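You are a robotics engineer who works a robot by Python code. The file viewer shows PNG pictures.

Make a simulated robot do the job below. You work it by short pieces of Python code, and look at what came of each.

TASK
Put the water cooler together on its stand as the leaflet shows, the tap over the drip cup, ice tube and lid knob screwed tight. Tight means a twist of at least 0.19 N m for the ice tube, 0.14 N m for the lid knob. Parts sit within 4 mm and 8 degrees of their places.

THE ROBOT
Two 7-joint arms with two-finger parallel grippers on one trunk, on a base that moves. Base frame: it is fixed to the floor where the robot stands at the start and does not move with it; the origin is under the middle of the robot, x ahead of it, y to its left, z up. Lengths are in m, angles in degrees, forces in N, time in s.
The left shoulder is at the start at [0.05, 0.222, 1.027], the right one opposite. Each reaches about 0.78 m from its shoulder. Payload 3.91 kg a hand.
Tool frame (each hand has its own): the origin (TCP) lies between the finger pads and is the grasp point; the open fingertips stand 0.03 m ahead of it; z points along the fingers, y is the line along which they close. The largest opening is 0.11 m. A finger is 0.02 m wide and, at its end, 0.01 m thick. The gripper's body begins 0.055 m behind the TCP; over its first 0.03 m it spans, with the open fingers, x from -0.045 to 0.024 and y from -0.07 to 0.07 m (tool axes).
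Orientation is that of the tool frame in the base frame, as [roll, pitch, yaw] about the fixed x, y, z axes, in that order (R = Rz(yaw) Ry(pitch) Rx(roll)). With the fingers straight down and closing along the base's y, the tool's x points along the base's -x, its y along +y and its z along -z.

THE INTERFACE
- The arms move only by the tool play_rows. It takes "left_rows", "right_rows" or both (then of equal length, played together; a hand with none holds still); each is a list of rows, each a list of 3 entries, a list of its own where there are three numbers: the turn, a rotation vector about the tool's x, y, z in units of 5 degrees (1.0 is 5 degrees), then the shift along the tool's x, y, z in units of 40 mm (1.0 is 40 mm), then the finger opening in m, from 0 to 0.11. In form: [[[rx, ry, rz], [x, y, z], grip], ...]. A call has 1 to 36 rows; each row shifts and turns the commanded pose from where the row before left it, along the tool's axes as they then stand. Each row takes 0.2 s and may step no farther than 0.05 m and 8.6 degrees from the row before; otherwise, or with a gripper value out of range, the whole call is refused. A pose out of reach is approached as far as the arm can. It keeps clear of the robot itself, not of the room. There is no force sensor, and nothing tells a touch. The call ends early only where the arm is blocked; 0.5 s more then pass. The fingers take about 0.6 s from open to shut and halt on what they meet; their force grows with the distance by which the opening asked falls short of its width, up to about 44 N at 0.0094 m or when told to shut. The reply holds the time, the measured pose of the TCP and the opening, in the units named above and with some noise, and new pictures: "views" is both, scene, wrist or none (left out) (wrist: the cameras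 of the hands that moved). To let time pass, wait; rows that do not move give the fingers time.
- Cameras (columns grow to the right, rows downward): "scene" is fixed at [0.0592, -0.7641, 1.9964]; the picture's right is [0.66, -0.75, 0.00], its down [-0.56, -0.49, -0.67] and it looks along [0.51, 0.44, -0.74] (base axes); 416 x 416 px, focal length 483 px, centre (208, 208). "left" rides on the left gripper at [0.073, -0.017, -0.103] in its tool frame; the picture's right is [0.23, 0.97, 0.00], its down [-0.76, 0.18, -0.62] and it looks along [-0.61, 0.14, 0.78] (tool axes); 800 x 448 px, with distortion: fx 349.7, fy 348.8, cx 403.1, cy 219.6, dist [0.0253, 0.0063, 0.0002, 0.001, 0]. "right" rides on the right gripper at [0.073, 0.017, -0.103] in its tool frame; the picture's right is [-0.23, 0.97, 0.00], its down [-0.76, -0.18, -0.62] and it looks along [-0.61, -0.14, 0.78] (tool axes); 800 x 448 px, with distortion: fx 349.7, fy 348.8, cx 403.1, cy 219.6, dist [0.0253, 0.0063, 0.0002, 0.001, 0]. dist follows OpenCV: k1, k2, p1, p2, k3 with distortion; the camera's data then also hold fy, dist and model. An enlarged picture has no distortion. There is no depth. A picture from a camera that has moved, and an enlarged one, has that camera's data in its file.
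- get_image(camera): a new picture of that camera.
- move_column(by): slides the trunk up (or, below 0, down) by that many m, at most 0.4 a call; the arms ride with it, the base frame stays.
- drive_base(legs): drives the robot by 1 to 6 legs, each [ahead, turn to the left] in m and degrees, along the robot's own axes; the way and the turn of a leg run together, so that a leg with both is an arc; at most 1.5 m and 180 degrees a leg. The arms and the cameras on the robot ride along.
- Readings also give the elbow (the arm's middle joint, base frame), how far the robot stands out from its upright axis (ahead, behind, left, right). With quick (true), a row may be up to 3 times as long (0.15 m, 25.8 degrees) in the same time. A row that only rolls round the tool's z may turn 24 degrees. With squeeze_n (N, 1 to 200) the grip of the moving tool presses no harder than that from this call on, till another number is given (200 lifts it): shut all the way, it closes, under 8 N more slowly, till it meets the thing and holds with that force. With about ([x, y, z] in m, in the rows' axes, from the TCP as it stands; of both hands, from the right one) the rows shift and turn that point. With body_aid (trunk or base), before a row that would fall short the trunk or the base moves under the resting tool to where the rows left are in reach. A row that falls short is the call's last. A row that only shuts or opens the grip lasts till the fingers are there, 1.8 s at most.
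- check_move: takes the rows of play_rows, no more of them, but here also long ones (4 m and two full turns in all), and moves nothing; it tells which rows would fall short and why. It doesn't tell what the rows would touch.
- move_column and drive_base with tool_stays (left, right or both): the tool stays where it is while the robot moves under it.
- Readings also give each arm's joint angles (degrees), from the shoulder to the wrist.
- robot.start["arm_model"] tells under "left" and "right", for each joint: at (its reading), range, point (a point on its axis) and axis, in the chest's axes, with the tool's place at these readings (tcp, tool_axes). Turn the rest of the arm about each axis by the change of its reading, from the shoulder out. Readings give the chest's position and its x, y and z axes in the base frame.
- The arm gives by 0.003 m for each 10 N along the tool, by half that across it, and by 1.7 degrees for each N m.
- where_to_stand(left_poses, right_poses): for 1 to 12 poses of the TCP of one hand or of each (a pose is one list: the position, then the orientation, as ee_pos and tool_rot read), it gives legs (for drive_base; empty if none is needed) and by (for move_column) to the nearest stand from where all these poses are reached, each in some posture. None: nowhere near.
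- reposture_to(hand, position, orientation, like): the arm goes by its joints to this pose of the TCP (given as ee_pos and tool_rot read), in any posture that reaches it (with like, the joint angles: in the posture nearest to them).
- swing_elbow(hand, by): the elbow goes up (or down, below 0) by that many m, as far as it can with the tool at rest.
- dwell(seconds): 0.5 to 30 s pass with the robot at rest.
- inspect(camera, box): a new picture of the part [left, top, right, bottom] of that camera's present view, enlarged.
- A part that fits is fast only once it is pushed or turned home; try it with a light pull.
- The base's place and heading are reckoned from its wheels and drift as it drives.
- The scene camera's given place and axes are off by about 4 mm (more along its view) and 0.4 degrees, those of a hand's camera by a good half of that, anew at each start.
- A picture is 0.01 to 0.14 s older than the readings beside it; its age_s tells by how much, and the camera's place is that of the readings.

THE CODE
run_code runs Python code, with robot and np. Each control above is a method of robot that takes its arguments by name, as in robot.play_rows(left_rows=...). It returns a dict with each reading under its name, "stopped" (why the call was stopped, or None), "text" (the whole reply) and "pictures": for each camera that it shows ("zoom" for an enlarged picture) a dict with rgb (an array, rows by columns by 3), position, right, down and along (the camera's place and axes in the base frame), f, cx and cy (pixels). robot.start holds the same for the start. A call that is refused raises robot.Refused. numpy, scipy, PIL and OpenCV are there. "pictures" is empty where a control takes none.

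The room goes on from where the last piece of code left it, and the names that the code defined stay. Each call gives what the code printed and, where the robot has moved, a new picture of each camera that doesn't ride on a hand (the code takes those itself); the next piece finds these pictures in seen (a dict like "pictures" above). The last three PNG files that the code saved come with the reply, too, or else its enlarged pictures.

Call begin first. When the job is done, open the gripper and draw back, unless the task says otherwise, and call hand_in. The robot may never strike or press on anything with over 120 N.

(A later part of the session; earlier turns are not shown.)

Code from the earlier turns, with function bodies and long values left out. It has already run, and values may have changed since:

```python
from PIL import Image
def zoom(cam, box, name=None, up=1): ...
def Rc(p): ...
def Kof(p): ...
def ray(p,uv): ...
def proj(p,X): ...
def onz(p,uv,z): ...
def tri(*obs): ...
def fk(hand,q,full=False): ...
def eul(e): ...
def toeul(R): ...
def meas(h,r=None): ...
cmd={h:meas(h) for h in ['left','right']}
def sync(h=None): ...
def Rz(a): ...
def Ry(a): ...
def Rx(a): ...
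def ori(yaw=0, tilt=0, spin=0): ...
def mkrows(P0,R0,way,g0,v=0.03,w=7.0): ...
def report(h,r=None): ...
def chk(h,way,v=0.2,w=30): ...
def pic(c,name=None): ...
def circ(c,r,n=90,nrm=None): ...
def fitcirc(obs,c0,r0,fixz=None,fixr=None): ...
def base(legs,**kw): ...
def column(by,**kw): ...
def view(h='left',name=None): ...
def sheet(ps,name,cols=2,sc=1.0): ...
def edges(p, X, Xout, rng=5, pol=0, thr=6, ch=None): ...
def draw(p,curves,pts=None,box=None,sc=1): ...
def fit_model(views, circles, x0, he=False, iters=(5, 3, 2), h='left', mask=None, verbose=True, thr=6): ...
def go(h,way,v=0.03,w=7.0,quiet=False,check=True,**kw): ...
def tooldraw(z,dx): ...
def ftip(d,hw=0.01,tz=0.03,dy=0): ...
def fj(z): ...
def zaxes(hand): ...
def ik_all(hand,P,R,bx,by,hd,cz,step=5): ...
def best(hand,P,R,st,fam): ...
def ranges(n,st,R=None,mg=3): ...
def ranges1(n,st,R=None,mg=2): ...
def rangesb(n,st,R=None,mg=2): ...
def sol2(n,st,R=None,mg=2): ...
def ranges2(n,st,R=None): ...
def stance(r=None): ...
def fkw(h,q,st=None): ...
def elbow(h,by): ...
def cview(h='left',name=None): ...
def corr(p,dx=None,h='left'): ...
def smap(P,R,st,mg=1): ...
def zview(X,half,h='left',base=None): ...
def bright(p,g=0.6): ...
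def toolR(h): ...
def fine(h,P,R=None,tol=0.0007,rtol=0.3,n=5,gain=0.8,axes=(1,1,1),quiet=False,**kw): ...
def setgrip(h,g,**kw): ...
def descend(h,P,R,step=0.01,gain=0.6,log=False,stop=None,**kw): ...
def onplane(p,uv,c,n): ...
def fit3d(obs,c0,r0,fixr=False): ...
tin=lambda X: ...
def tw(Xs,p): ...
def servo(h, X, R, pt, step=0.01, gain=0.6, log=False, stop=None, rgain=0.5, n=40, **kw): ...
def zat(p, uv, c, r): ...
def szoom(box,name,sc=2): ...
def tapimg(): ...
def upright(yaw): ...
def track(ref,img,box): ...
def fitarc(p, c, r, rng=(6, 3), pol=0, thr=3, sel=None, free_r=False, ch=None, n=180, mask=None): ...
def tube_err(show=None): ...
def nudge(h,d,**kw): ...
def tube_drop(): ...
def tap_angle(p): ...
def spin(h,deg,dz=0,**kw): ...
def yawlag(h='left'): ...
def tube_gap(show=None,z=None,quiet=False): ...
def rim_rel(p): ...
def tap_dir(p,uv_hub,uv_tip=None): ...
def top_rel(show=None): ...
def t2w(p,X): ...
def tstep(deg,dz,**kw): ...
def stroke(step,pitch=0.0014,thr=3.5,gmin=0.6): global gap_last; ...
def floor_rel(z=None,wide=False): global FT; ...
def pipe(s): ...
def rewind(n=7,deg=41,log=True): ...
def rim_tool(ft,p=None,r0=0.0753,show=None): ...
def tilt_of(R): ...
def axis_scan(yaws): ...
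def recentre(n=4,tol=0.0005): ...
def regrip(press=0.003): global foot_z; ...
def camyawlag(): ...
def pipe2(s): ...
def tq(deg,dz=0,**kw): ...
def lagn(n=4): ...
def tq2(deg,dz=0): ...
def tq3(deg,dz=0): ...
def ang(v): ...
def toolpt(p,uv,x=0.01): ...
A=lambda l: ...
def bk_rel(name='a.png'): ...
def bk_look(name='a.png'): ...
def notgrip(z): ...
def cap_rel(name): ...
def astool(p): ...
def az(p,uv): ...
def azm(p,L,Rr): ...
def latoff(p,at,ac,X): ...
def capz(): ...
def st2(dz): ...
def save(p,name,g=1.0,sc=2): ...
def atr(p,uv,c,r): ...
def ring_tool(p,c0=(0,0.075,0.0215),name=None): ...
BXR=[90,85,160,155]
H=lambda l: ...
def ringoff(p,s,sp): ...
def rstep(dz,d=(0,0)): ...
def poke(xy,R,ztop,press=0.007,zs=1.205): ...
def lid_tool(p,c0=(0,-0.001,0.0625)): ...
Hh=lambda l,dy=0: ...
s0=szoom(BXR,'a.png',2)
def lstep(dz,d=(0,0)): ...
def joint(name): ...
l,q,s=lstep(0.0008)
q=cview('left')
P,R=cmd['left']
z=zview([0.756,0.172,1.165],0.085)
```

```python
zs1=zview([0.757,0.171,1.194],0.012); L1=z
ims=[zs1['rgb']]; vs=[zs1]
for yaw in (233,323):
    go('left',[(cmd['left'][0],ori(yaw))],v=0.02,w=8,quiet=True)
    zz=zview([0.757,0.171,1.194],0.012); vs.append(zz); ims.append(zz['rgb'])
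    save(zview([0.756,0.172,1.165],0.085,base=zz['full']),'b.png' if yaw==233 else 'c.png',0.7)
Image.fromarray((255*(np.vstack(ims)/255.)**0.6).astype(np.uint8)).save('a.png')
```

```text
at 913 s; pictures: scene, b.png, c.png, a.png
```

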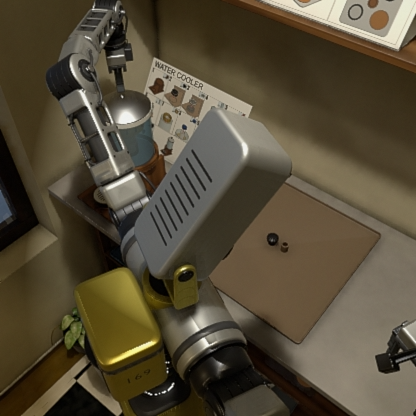

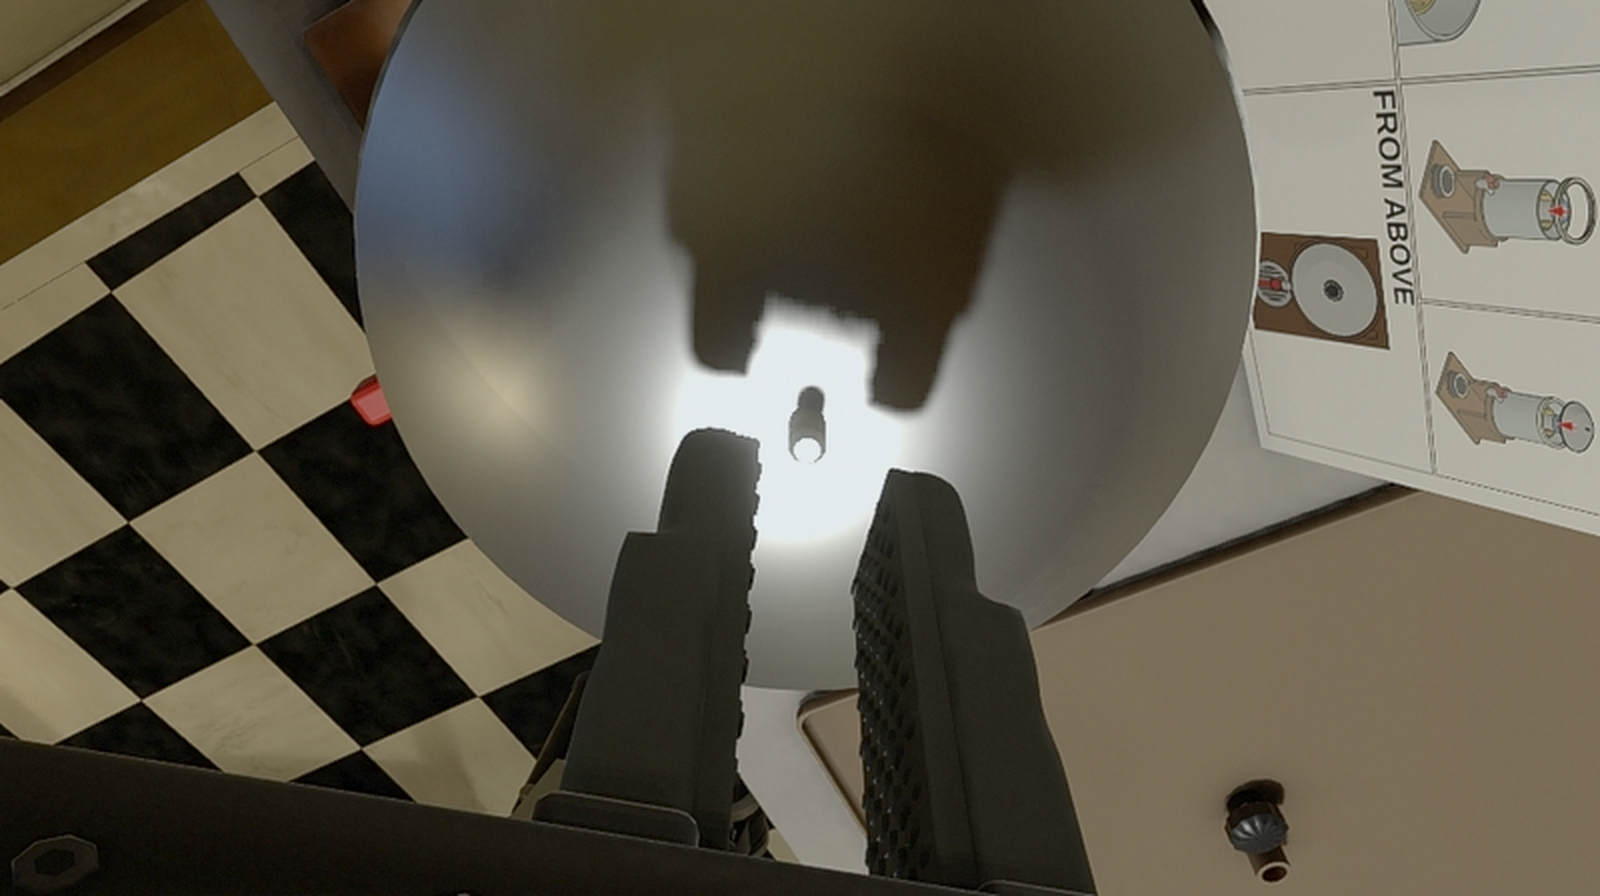

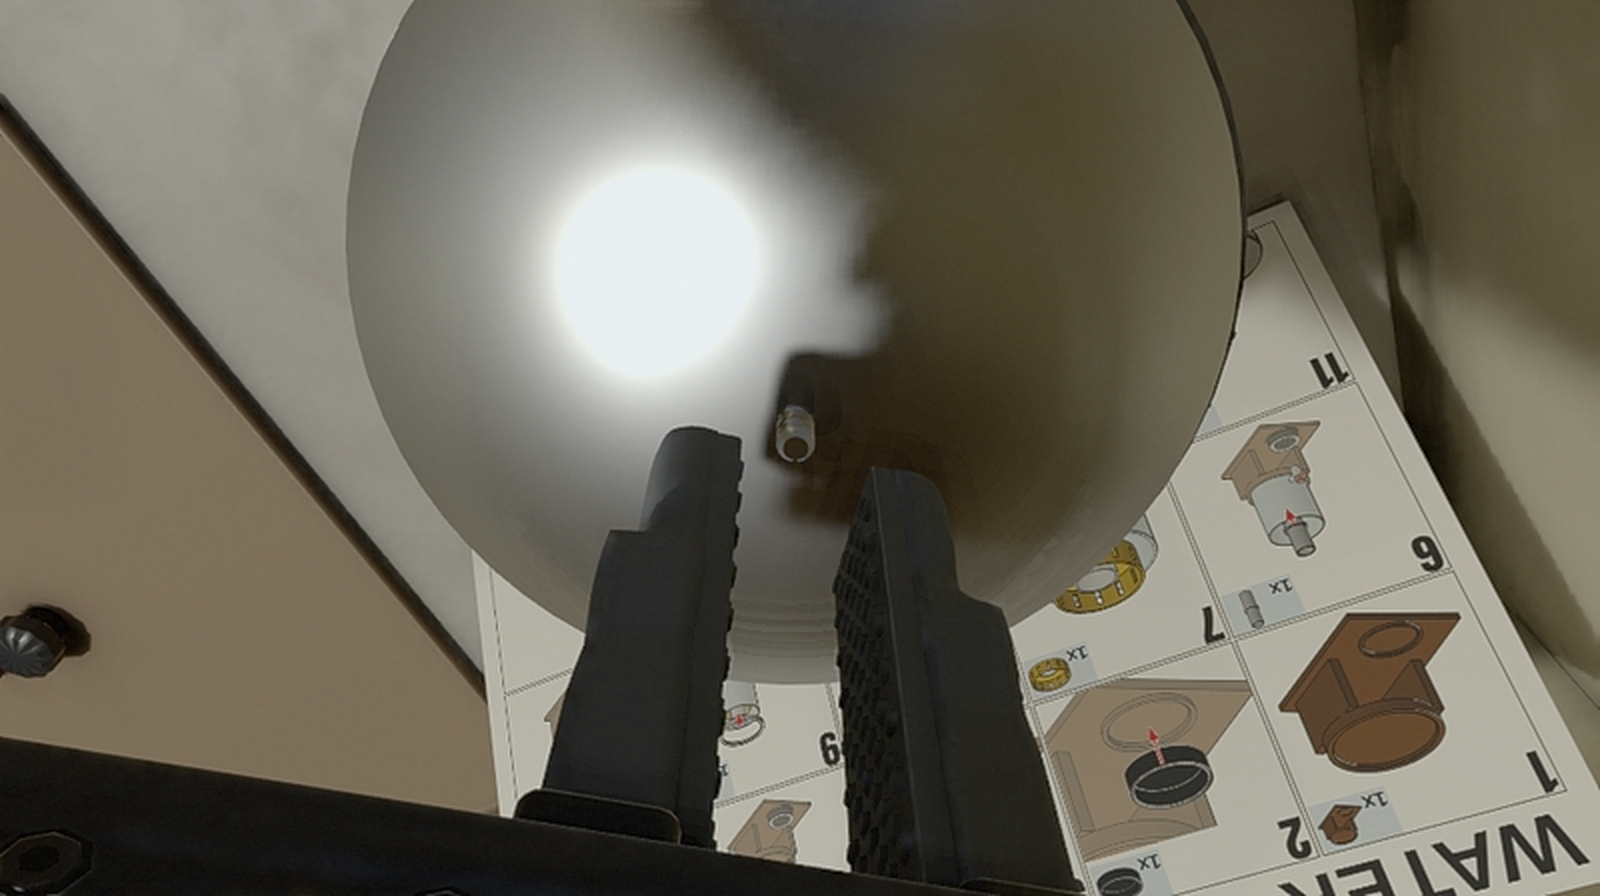

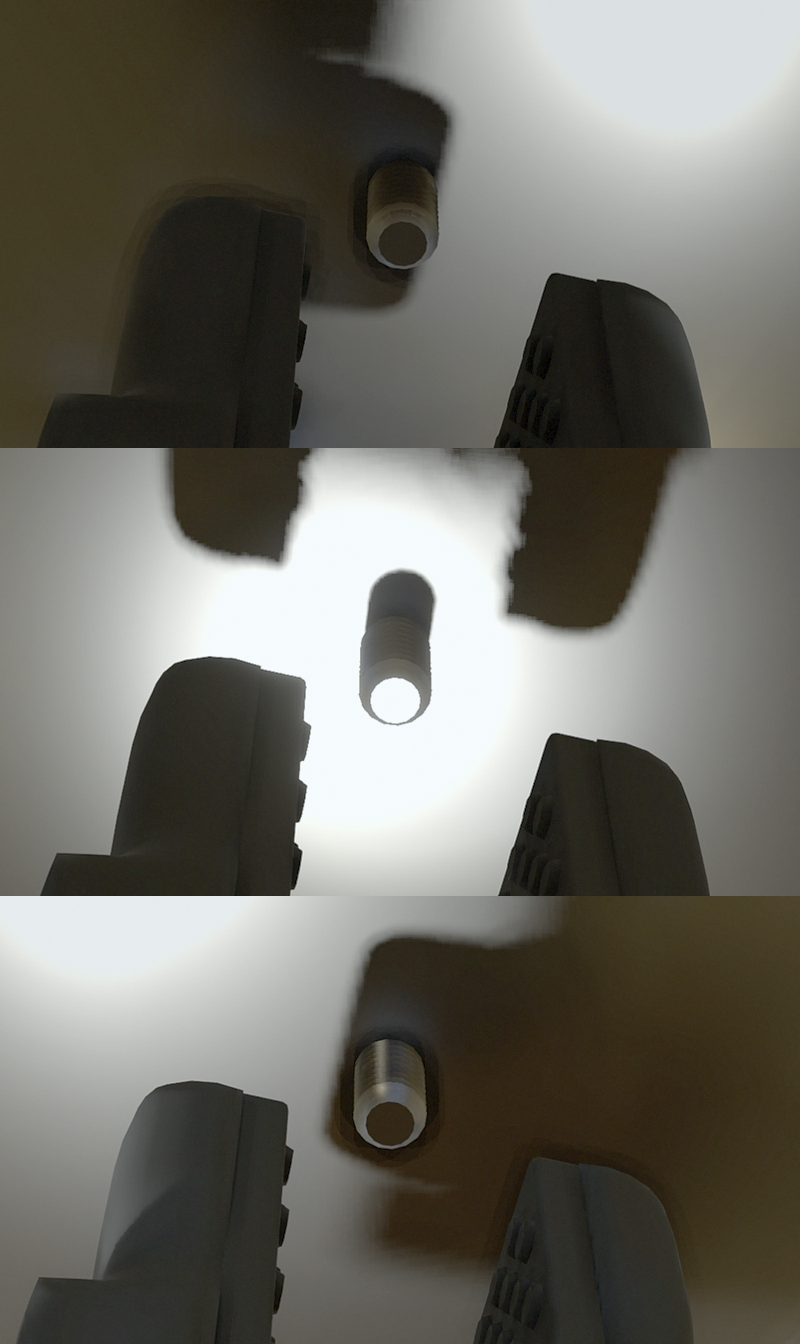

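```python
ST,res_=tri((vs[0],[402,243]),(vs[1],[395,700-448]),(vs[2],[390,1124-896])); print(ST,res_)
for p_,uv in zip(vs,([402,243],[395,252],[390,228])): print(onz(p_,uv,ST[2]),t2w(p_,[0,0,0]),p_['P'])
report('left')
go('left',[(cmd['left'][0]+[0,0,0.01],ori(230))],v=0.02,w=8)
go('left',[([0.77,0.02,1.25],ori(200)),([0.79,-0.07,1.13],ori(180))],v=0.03)
r=base([[0,-18]])
r=column(-0.10)
report('left'); st=stance(); KN=np.array([0.846,-0.324,0.888])
for z_ in (0.95,0.895): print(smap(np.array([KN[0],KN[1],z_]),ori(150),st))
```

```text
[0.756  0.1707 1.1961] [0.0006 0.0004 0.0004]
[0.7564 0.1712 1.1961] [[0.7564 0.1712 1.2502]] [0.7575 0.1713 1.249 ]
[0.756  0.1702 1.1961] [[0.756  0.1691 1.2483]] [0.7561 0.1713 1.2487]
[0.7556 0.1706 1.1961] [[0.756  0.1699 1.2485]] [0.7558 0.1704 1.248 ]
left pos [0.7558 0.1704 1.248 ] rot [179.8, 0.0, 142.9] dP(mm) [ 0.4 -2.   1.1] dR [ 0.16 -0.12 -0.1 ] w 0.0164 q [10.7, 136.9, -51.5, 63.9, -34.3, 86.7, 110.3] elb [0.5162, 0.0043, 1.4321] chest [0.3323, -0.3918, 1.2309] t 912.9
left pos [0.7558 0.1709 1.2591] rot [179.8, -0.2, 49.9] dP(mm) [ 0.4 -1.5  2.2] dR [ 0.02 -0.28 -0.1 ] w 0.0164 q [21.4, 129.4, -40.3, 61.8, -52.1, 96.2, 24.8] elb [0.5038, 0.037, 1.4056] chest [0.3323, -0.3917, 1.2309] t 915.6
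left pos [ 0.7918 -0.0727  1.1327] rot [-179.9, -0.2, 0.3] dP(mm) [ 1.8 -2.7  2.7] dR [ 0.1 -0.2  0.3] w 0.0164 q [15.4, 123.7, -23.9, 110.8, -60.9, 74.4, 27.4] elb [0.5336, 0.0404, 1.3885] chest [0.3321, -0.3917, 1.2309] t 918.4
None [0.3328, -0.3877, -39.4] [0.3322, -0.3919, 1.2309] 920.1 [0.395, 0.293, 0.538, 0.559]
None [0.333, -0.3907, 1.1312] [-0.374, 0.109] 921.9
left pos [ 0.8677 -0.2233  1.0335] rot [-179.9, -0.2, -17.2] dP(mm) [0. 0. 0.] dR [0. 0. 0.] w 0.0164 q [15.4, 123.7, -23.7, 110.5, -60.8, 74.7, 27.1] elb [0.6538, -0.0411, 1.2891] chest [0.333, -0.3907, 1.1312] t 921.9
...............|...1346666..21.
...............|..02357762.6421
at 922 s; pictures: scene
```

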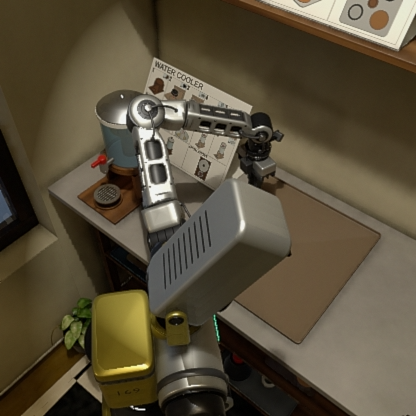

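```python
setgrip('left',0.07)
go('left',[([0.846,-0.25,0.95],ori(90))],v=0.025,w=7)
zk0=zview(KN-[0,0,0.015],0.035); save(zk0,'c.png',0.5)
go('left',[([KN[0],KN[1],0.945],ori(90))],v=0.025,w=7)
za=zview(KN-[0,0,0.01],0.03); 
go('left',[([KN[0],KN[1],0.945],ori(180))],v=0.025,w=8)
zb=zview(KN-[0,0,0.01],0.03)
go('left',[([KN[0]-0.05,KN[1],0.94],ori(180))],v=0.025,w=8)
zk1=zview(KN-[0,0,0.015],0.035)
save(za,'a.png',0.5); save(zb,'b.png',0.5)
```

```text
grip 0.0702 [0.8657, -0.2218, 1.0314] [-179.9, -0.2, -17.2]
left pos [ 0.8441 -0.2475  0.9469] rot [-179.8, -0.1, -90.0] dP(mm) [-1.9  2.5 -3.1] dR [-0.1 -0.2  0. ] w 0.0702 q [16.7, 110.1, -29.1, 119.0, -78.0, 71.1, -31.7] elb [0.6837, -0.0242, 1.224] chest [0.3331, -0.3908, 1.1312] t 926.0
left pos [ 0.8428 -0.3228  0.9437] rot [179.9, 0.2, -89.8] dP(mm) [-3.2  1.2 -1.3] dR [0.2 0.1 0.2] w 0.0702 q [-23.8, 108.2, 13.9, 117.1, -79.6, 73.1, -19.1] elb [0.7341, -0.0699, 1.2128] chest [0.3323, -0.3913, 1.132] t 927.7
left pos [ 0.8433 -0.3232  0.944 ] rot [179.8, 0.1, 0.3] dP(mm) [-2.7  0.8 -1. ] dR [-0.2  0.1  0.3] w 0.0702 q [-20.8, 112.3, 8.7, 116.9, -76.4, 68.9, 69.7] elb [0.7308, -0.0771, 1.2333] chest [0.3324, -0.3907, 1.131] t 931.0
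left pos [ 0.7952 -0.3221  0.9374] rot [179.9, 0.0, 0.2] dP(mm) [-0.8  1.9 -2.6] dR [-0.1 -0.   0.2] w 0.0702 q [-13.0, 109.9, 2.2, 128.2, -81.1, 69.1, 78.6] elb [0.7233, -0.0606, 1.2271] chest [0.3323, -0.3907, 1.131] t 932.4
at 933 s; pictures: scene, c.png, a.png, b.png
```

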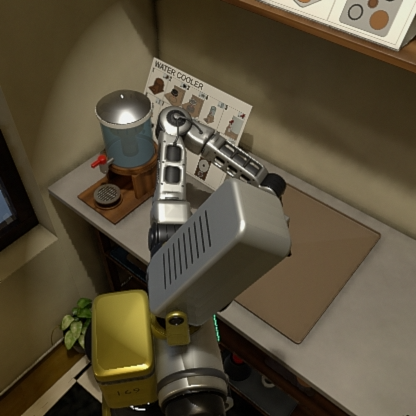

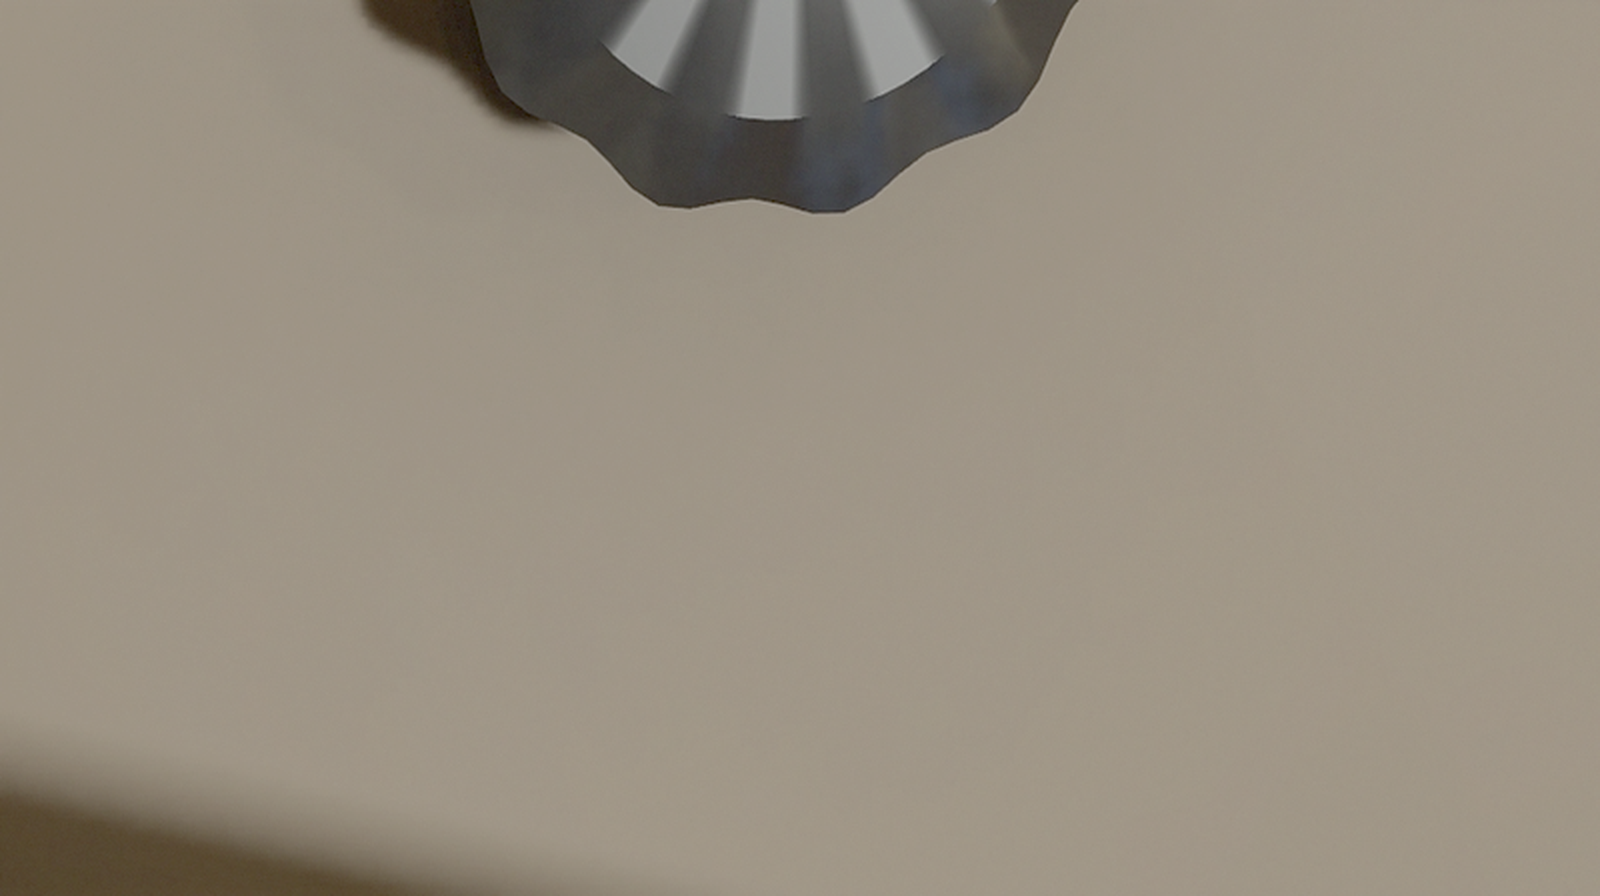

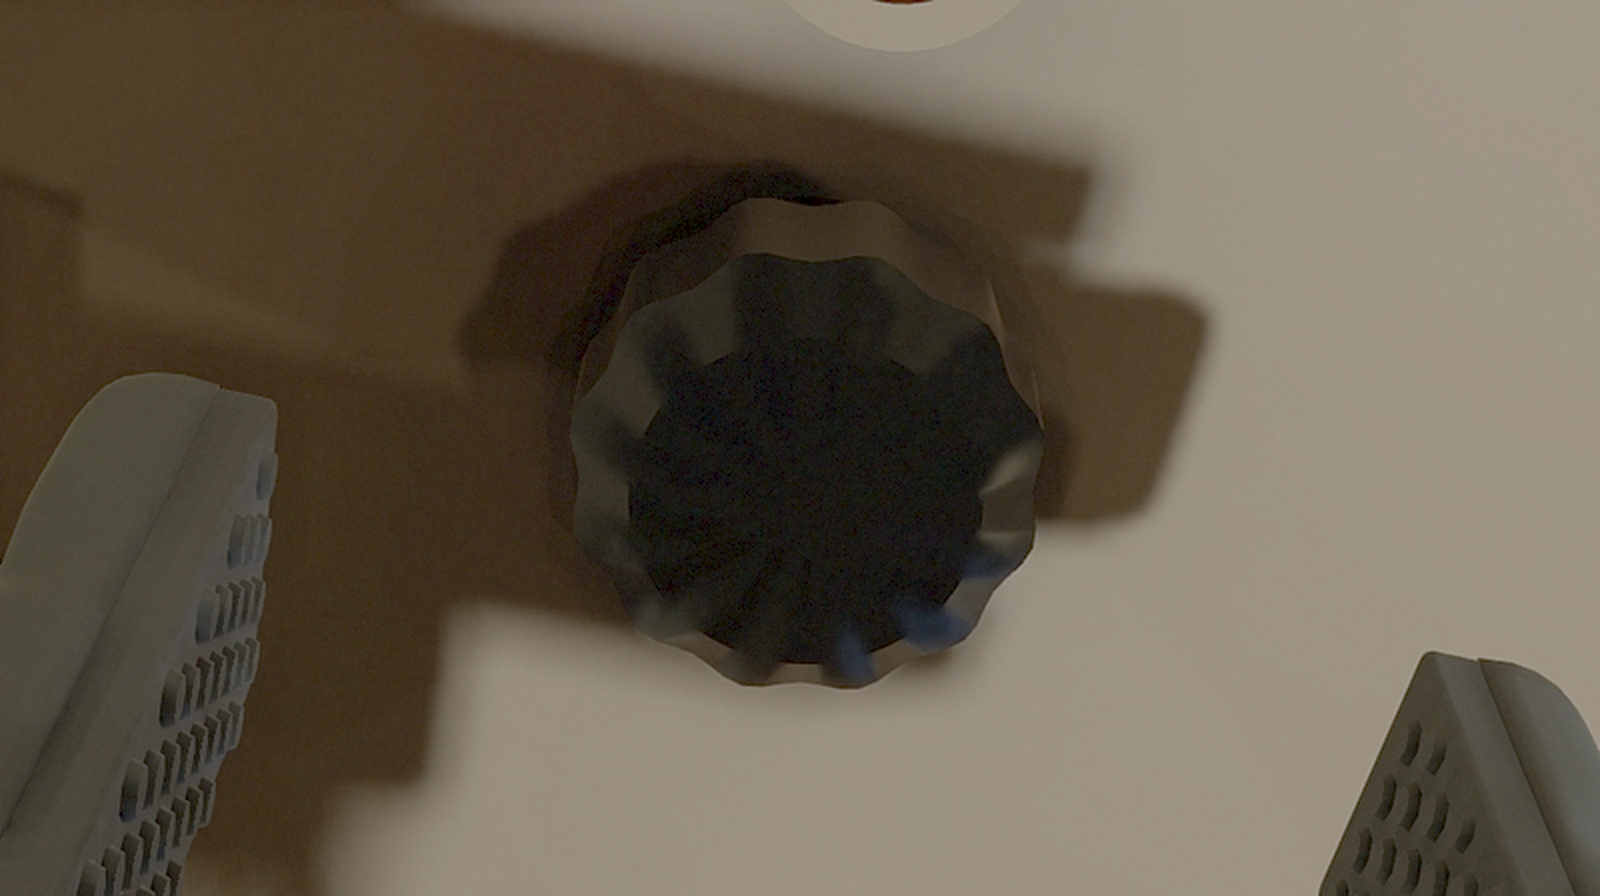

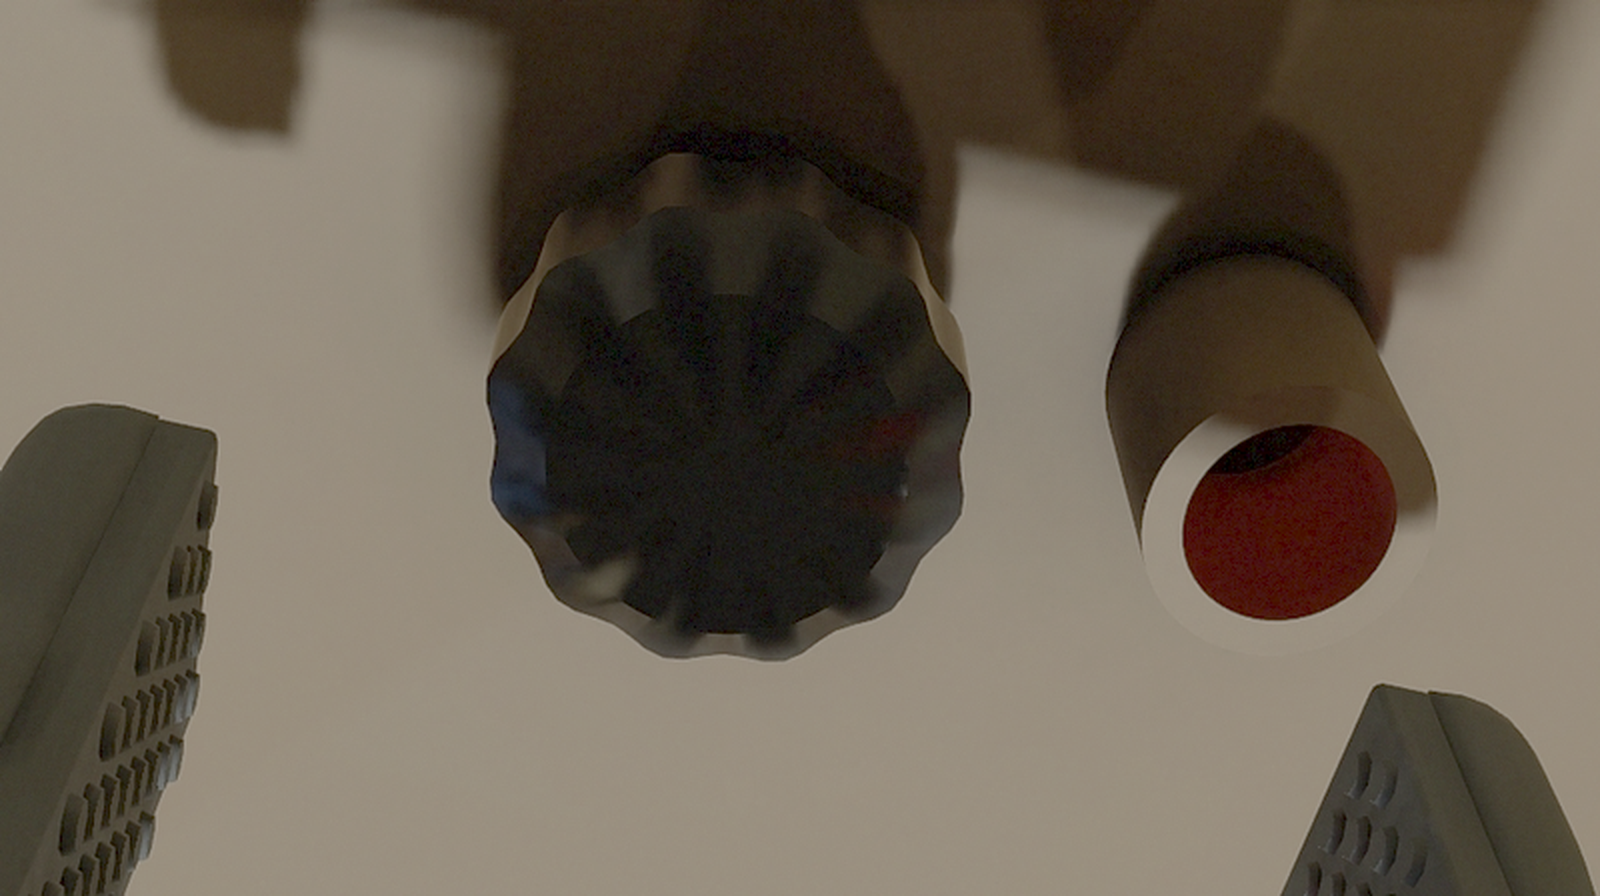

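```python
ta=A([[628,500],[982,505],[808,337],[805,663]]); tb=A([[545,465],[905,465],[730,294],[725,633]])
f=fitcirc([(za,ta),(zb,tb)],KN,0.013); print('top flat',f)
fa=A([[755,254],[870,258],[985,325],[1043,437],[1033,545],[965,640],[855,688],[750,686],[645,632],[575,530],[572,420],[632,315]])
fb=A([[675,207],[795,212],[908,280],[970,397],[962,510],[893,607],[780,660],[672,658],[562,600],[492,495],[488,380],[552,268]])
g=fitcirc([(za,fa),(zb,fb)],KN,0.017); print('flutes',g)
X=onz(za,fa,g[0][2])-g[0][:3]; print(np.sort(np.round(np.degrees(np.arctan2(X[:,1],X[:,0]))%360,0)))
print('head bottom',atr(za,A([760,198]),g[0],g[0][3])[0],atr(za,A([755,254]),g[0],g[0][3])[0])
save(zk1,'a.png',0.5)
s=szoom([258,225,298,265],'b.png',2)
```

```text
top flat (array([ 0.8442, -0.3194,  0.8789,  0.0133]), np.float64(0.000783667009553043))
flutes (array([ 0.8442, -0.3195,  0.8751,  0.0183]), np.float64(0.0007063120376279901))
[ 23.  55.  86. 114. 146. 179. 208. 240. 271. 296. 327. 355.]
head bottom [ 0.8524 -0.3358  0.862 ] [ 0.8525 -0.3357  0.8733]
at 933 s; pictures: a.png, b.png
```

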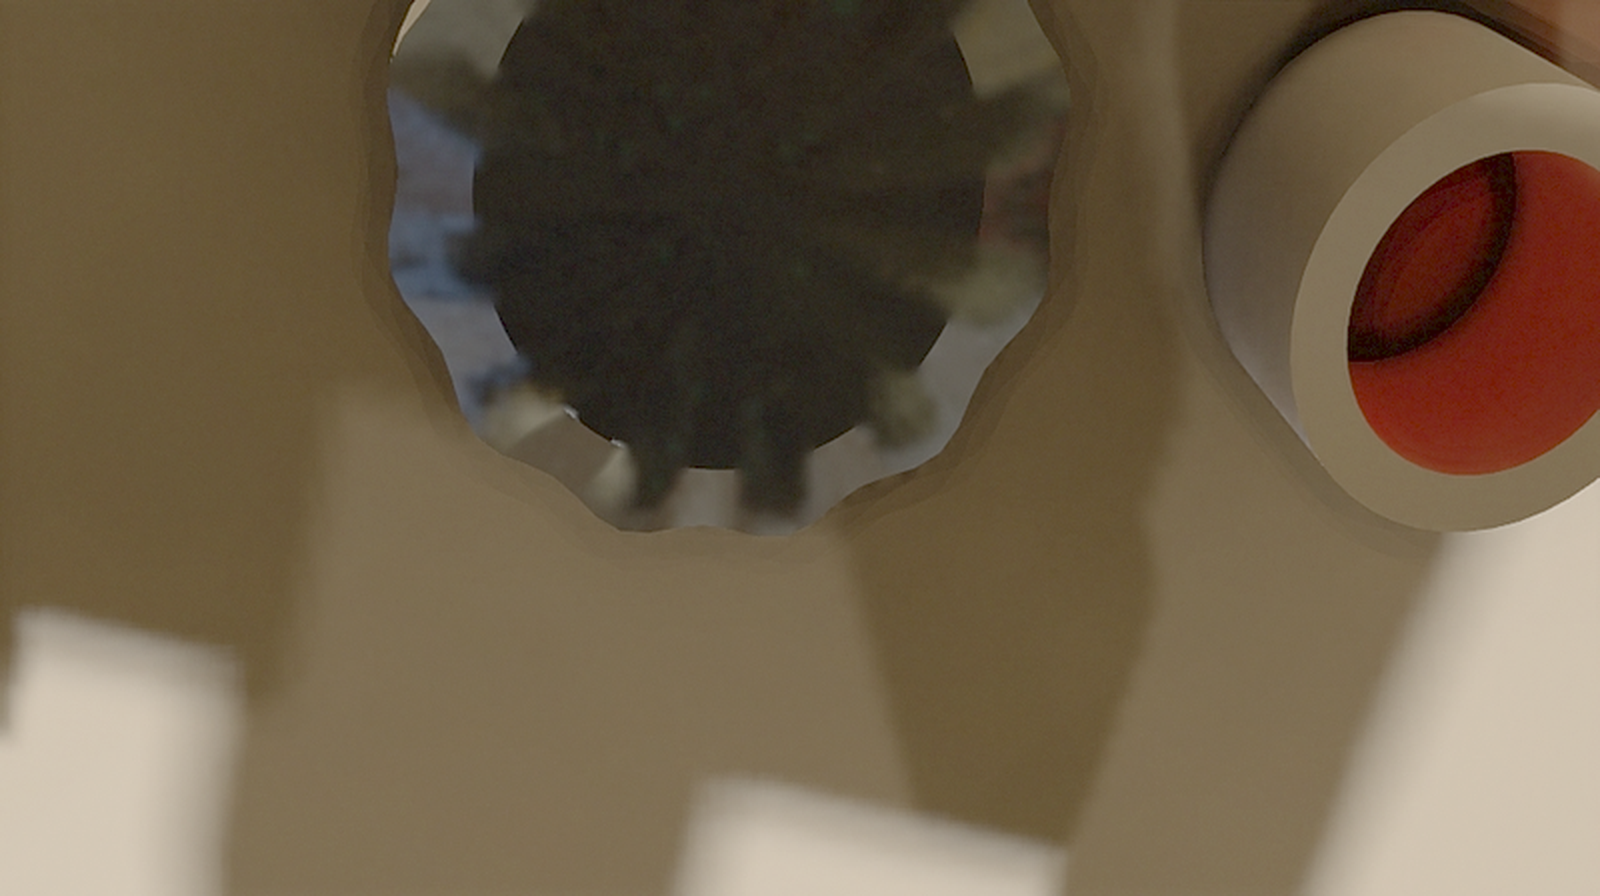

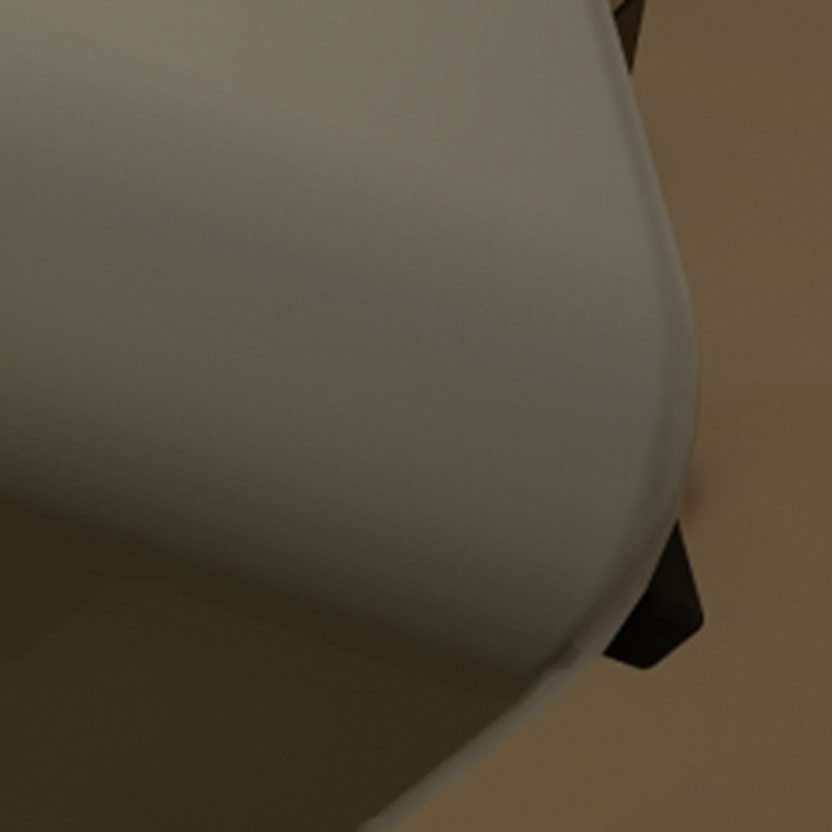

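```python
KN=np.array([0.8442,-0.3195,0.879])
go('left',[([KN[0]+0.045,KN[1],0.93],ori(180))],v=0.025,w=8)
zk1=zview(KN-[0,0,0.012],0.03); save(zk1,'a.png',0.5)
R=ori(101)
go('left',[([KN[0],KN[1],0.935],R)],v=0.02,w=8)
setgrip('left',0.05)
fine('left',[KN[0],KN[1],0.925],R,n=2)
z=zview(KN,0.03); save(z,'b.png',0.5)
```

```text
left pos [ 0.8879 -0.3181  0.9268] rot [179.9, 0.3, 0.1] dP(mm) [-1.3  1.4 -3.2] dR [-0.1  0.3  0.1] w 0.0702 q [-31.2, 114.6, 13.2, 106.2, -73.7, 65.6, 61.4] elb [0.7443, -0.0948, 1.2294] chest [0.3324, -0.3906, 1.131] t 934.1
left pos [ 0.843  -0.3181  0.9308] rot [-180.0, -0.2, -79.1] dP(mm) [-1.2  1.4 -4.2] dR [-0.2  -0.04 -0.1 ] w 0.0702 q [-23.6, 106.1, 12.6, 117.5, -82.0, 72.8, -8.5] elb [0.7332, -0.065, 1.2059] chest [0.3327, -0.3914, 1.1304] t 936.9
grip 0.0499 [0.843, -0.3181, 0.9306] [-180.0, -0.1, -79.1]
fine [ 0.8439 -0.319   0.9247] err [-0.3  0.5 -0.3] rot err [-0.1  -0.02 -0.1 ] aim-meas [ 1.6 -2.3  4. ] w 0.0499
at 939 s; pictures: scene, a.png, b.png
```

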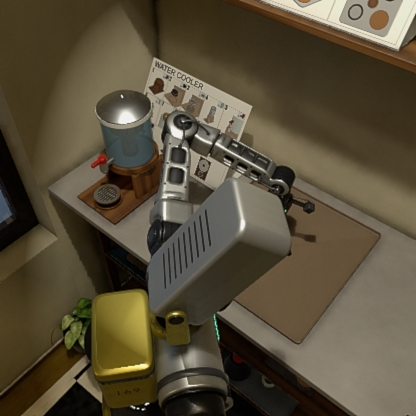

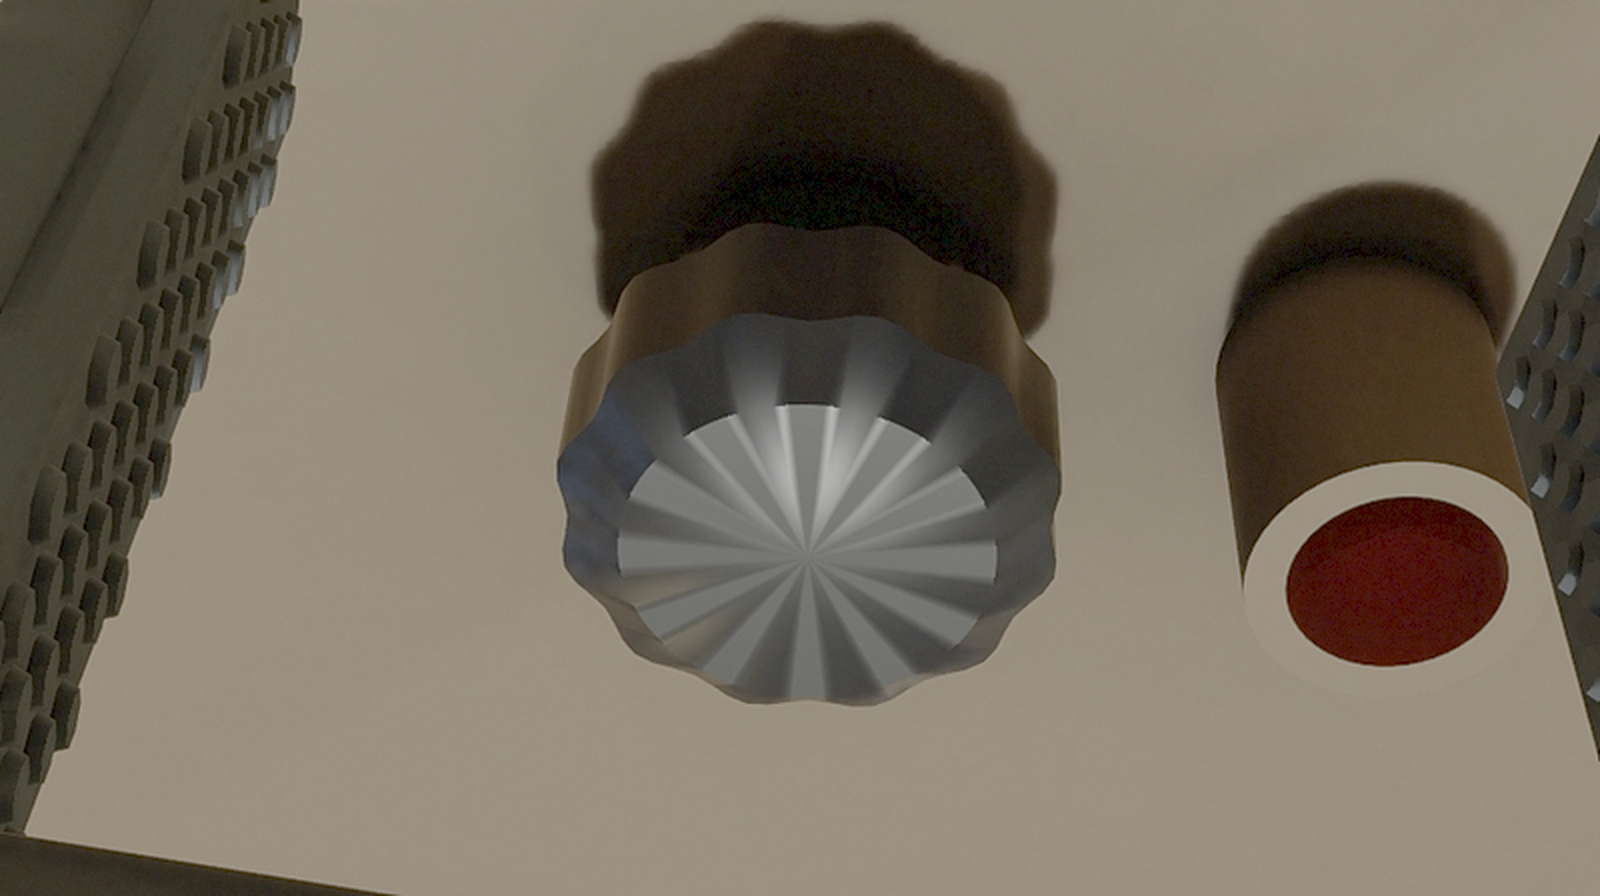

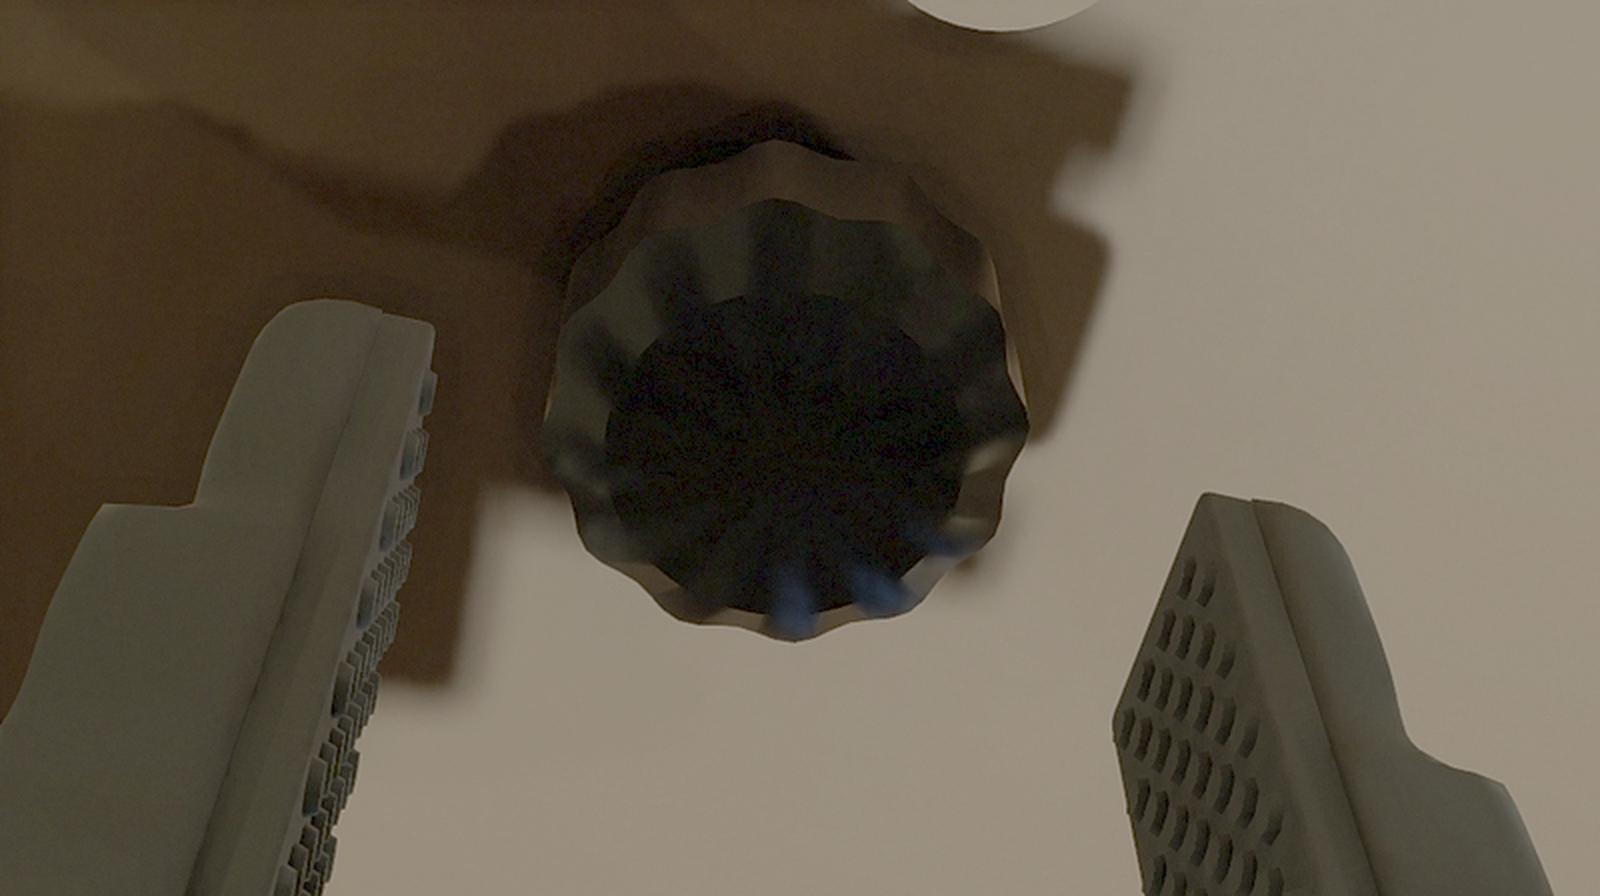

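```python
T,res_=tri((zk1,A([808,557])),(za,A([805,503])),(zb,A([726,467])),(z,A([786,457]))); print(T,res_)
fz=A([[778,198],[895,225],[998,305],[1028,420],[997,530],[912,612],[795,640],[680,620],[582,548],[543,440],[562,328],[655,237]])
h_=T[2]-0.0038
g=fitcirc([(z,fz)],KN,0.018,fixz=h_); print(g)
m=t2w(z,[0.0006,-0.0008,0.04])[0]; d=(g[0][:2]-m[:2]); print(d*1000)
nudge('left',np.r_[d,-0.012]); nudge('left',[0,0,-0.012]); 
P,_=meas('left'); nudge('left',[0,0,0.8905-P[2]]); report('left')
z=zview(KN,0.03); save(z,'a.png',0.5)
```

```text
[ 0.8449 -0.3195  0.8798] [0.0005 0.0012 0.0011 0.0007]
(array([ 0.845 , -0.3186,  0.876 ,  0.0182]), np.float64(0.0001619827725599516))
[-0.0504  1.2349]
left pos [ 0.8427 -0.3188  0.8884] rot [-180.0, -0.1, -79.1] dP(mm) [-2.7  1.2 -4.8] dR [-0.1  -0.02 -0.1 ] w 0.0499 q [-33.2, 108.4, 13.1, 116.6, -85.1, 64.2, -6.9] elb [0.7433, -0.0768, 1.2029] chest [0.3327, -0.3914, 1.1304] t 941.9
at 942 s; pictures: scene, a.png
```

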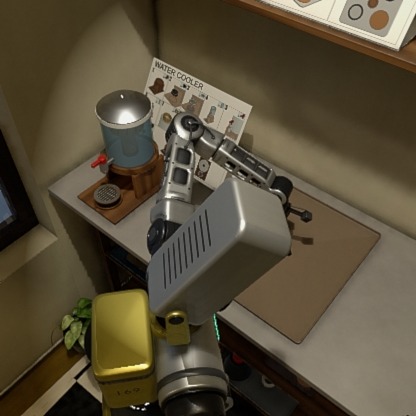

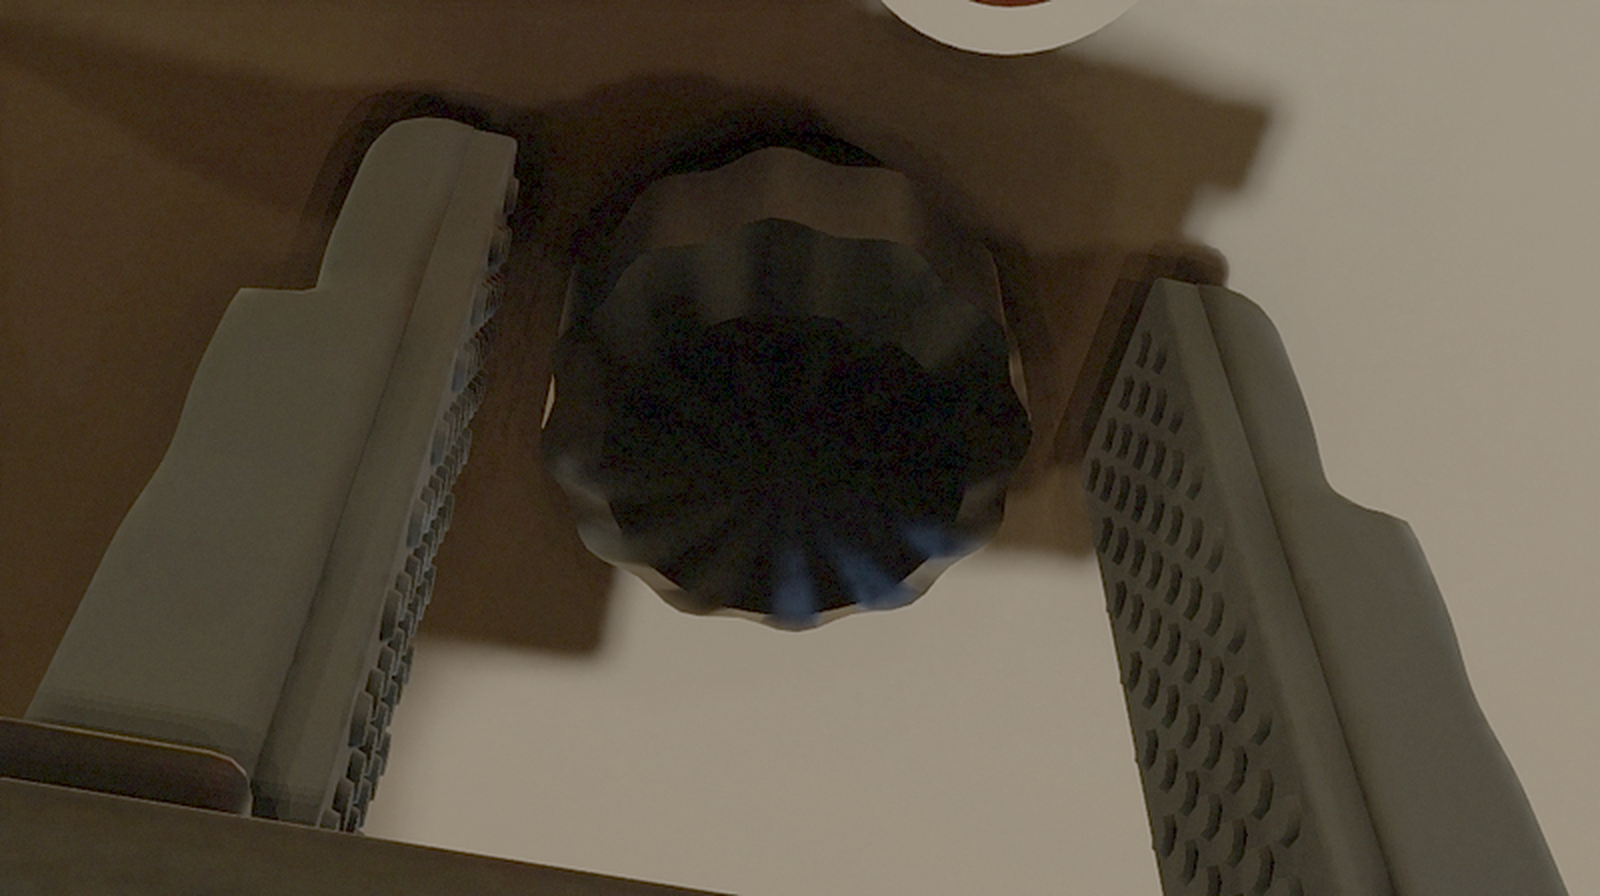

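```python
fz=A([[778,218],[903,243],[1000,320],[1031,430],[1001,535],[915,605],[797,631],[680,613],[580,545],[541,447],[557,345],[652,253]])
def knob_tool(z,pts,h0=0.013):
    x=fitcirc([(astool(z),pts)],[0,0,h0],0.0182,fixr=0.0182); print('knob flutes in tool',np.round(x[0]*1000,2),round(x[1]*1000,2)); return x[0]
k=knob_tool(z,fz); print(fitcirc([(astool(z),fz)],[0,0,0.013],0.0182,fixz=0.0131)[0]*1000)
d=z['R']@np.array([k[0]-0.0006,k[1]+0.0008,0]); print(d)
nudge('left',np.r_[np.clip(d[:2],-0.002,0.002),0.002])
setgrip('left',0.04); setgrip('left',0.025)
P,R=cmd['left']; kz=meas('left')[0][2]
go('left',[(P+[0,0,0.04],R)],v=0.008)
zk=zview(meas('left')[0]-[0,0,0.013],0.03); save(zk,'a.png',0.5)
```

```text
knob flutes in tool [ 0.88 -2.95 12.48 18.2 ] 0.15
[ 0.4747 -2.8613 13.1    18.2985]
[0.0022 0.0001 0.    ]
grip 0.0402 [0.8462, -0.3189, 0.8917] [-180.0, -0.2, -79.1]
grip 0.0342 [0.8461, -0.3189, 0.8916] [-180.0, -0.2, -79.1]
left pos [ 0.8459 -0.3182  0.935 ] rot [-180.0, -0.1, -79.2] dP(mm) [-1.5  1.7 -0.2] dR [-0.1  -0.02 -0.2 ] w 0.0342 q [-23.7, 106.6, 13.1, 116.9, -81.2, 73.0, -9.0] elb [0.7312, -0.0681, 1.2057] chest [0.3329, -0.392, 1.1303] t 945.4
at 946 s; pictures: scene, a.png
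```

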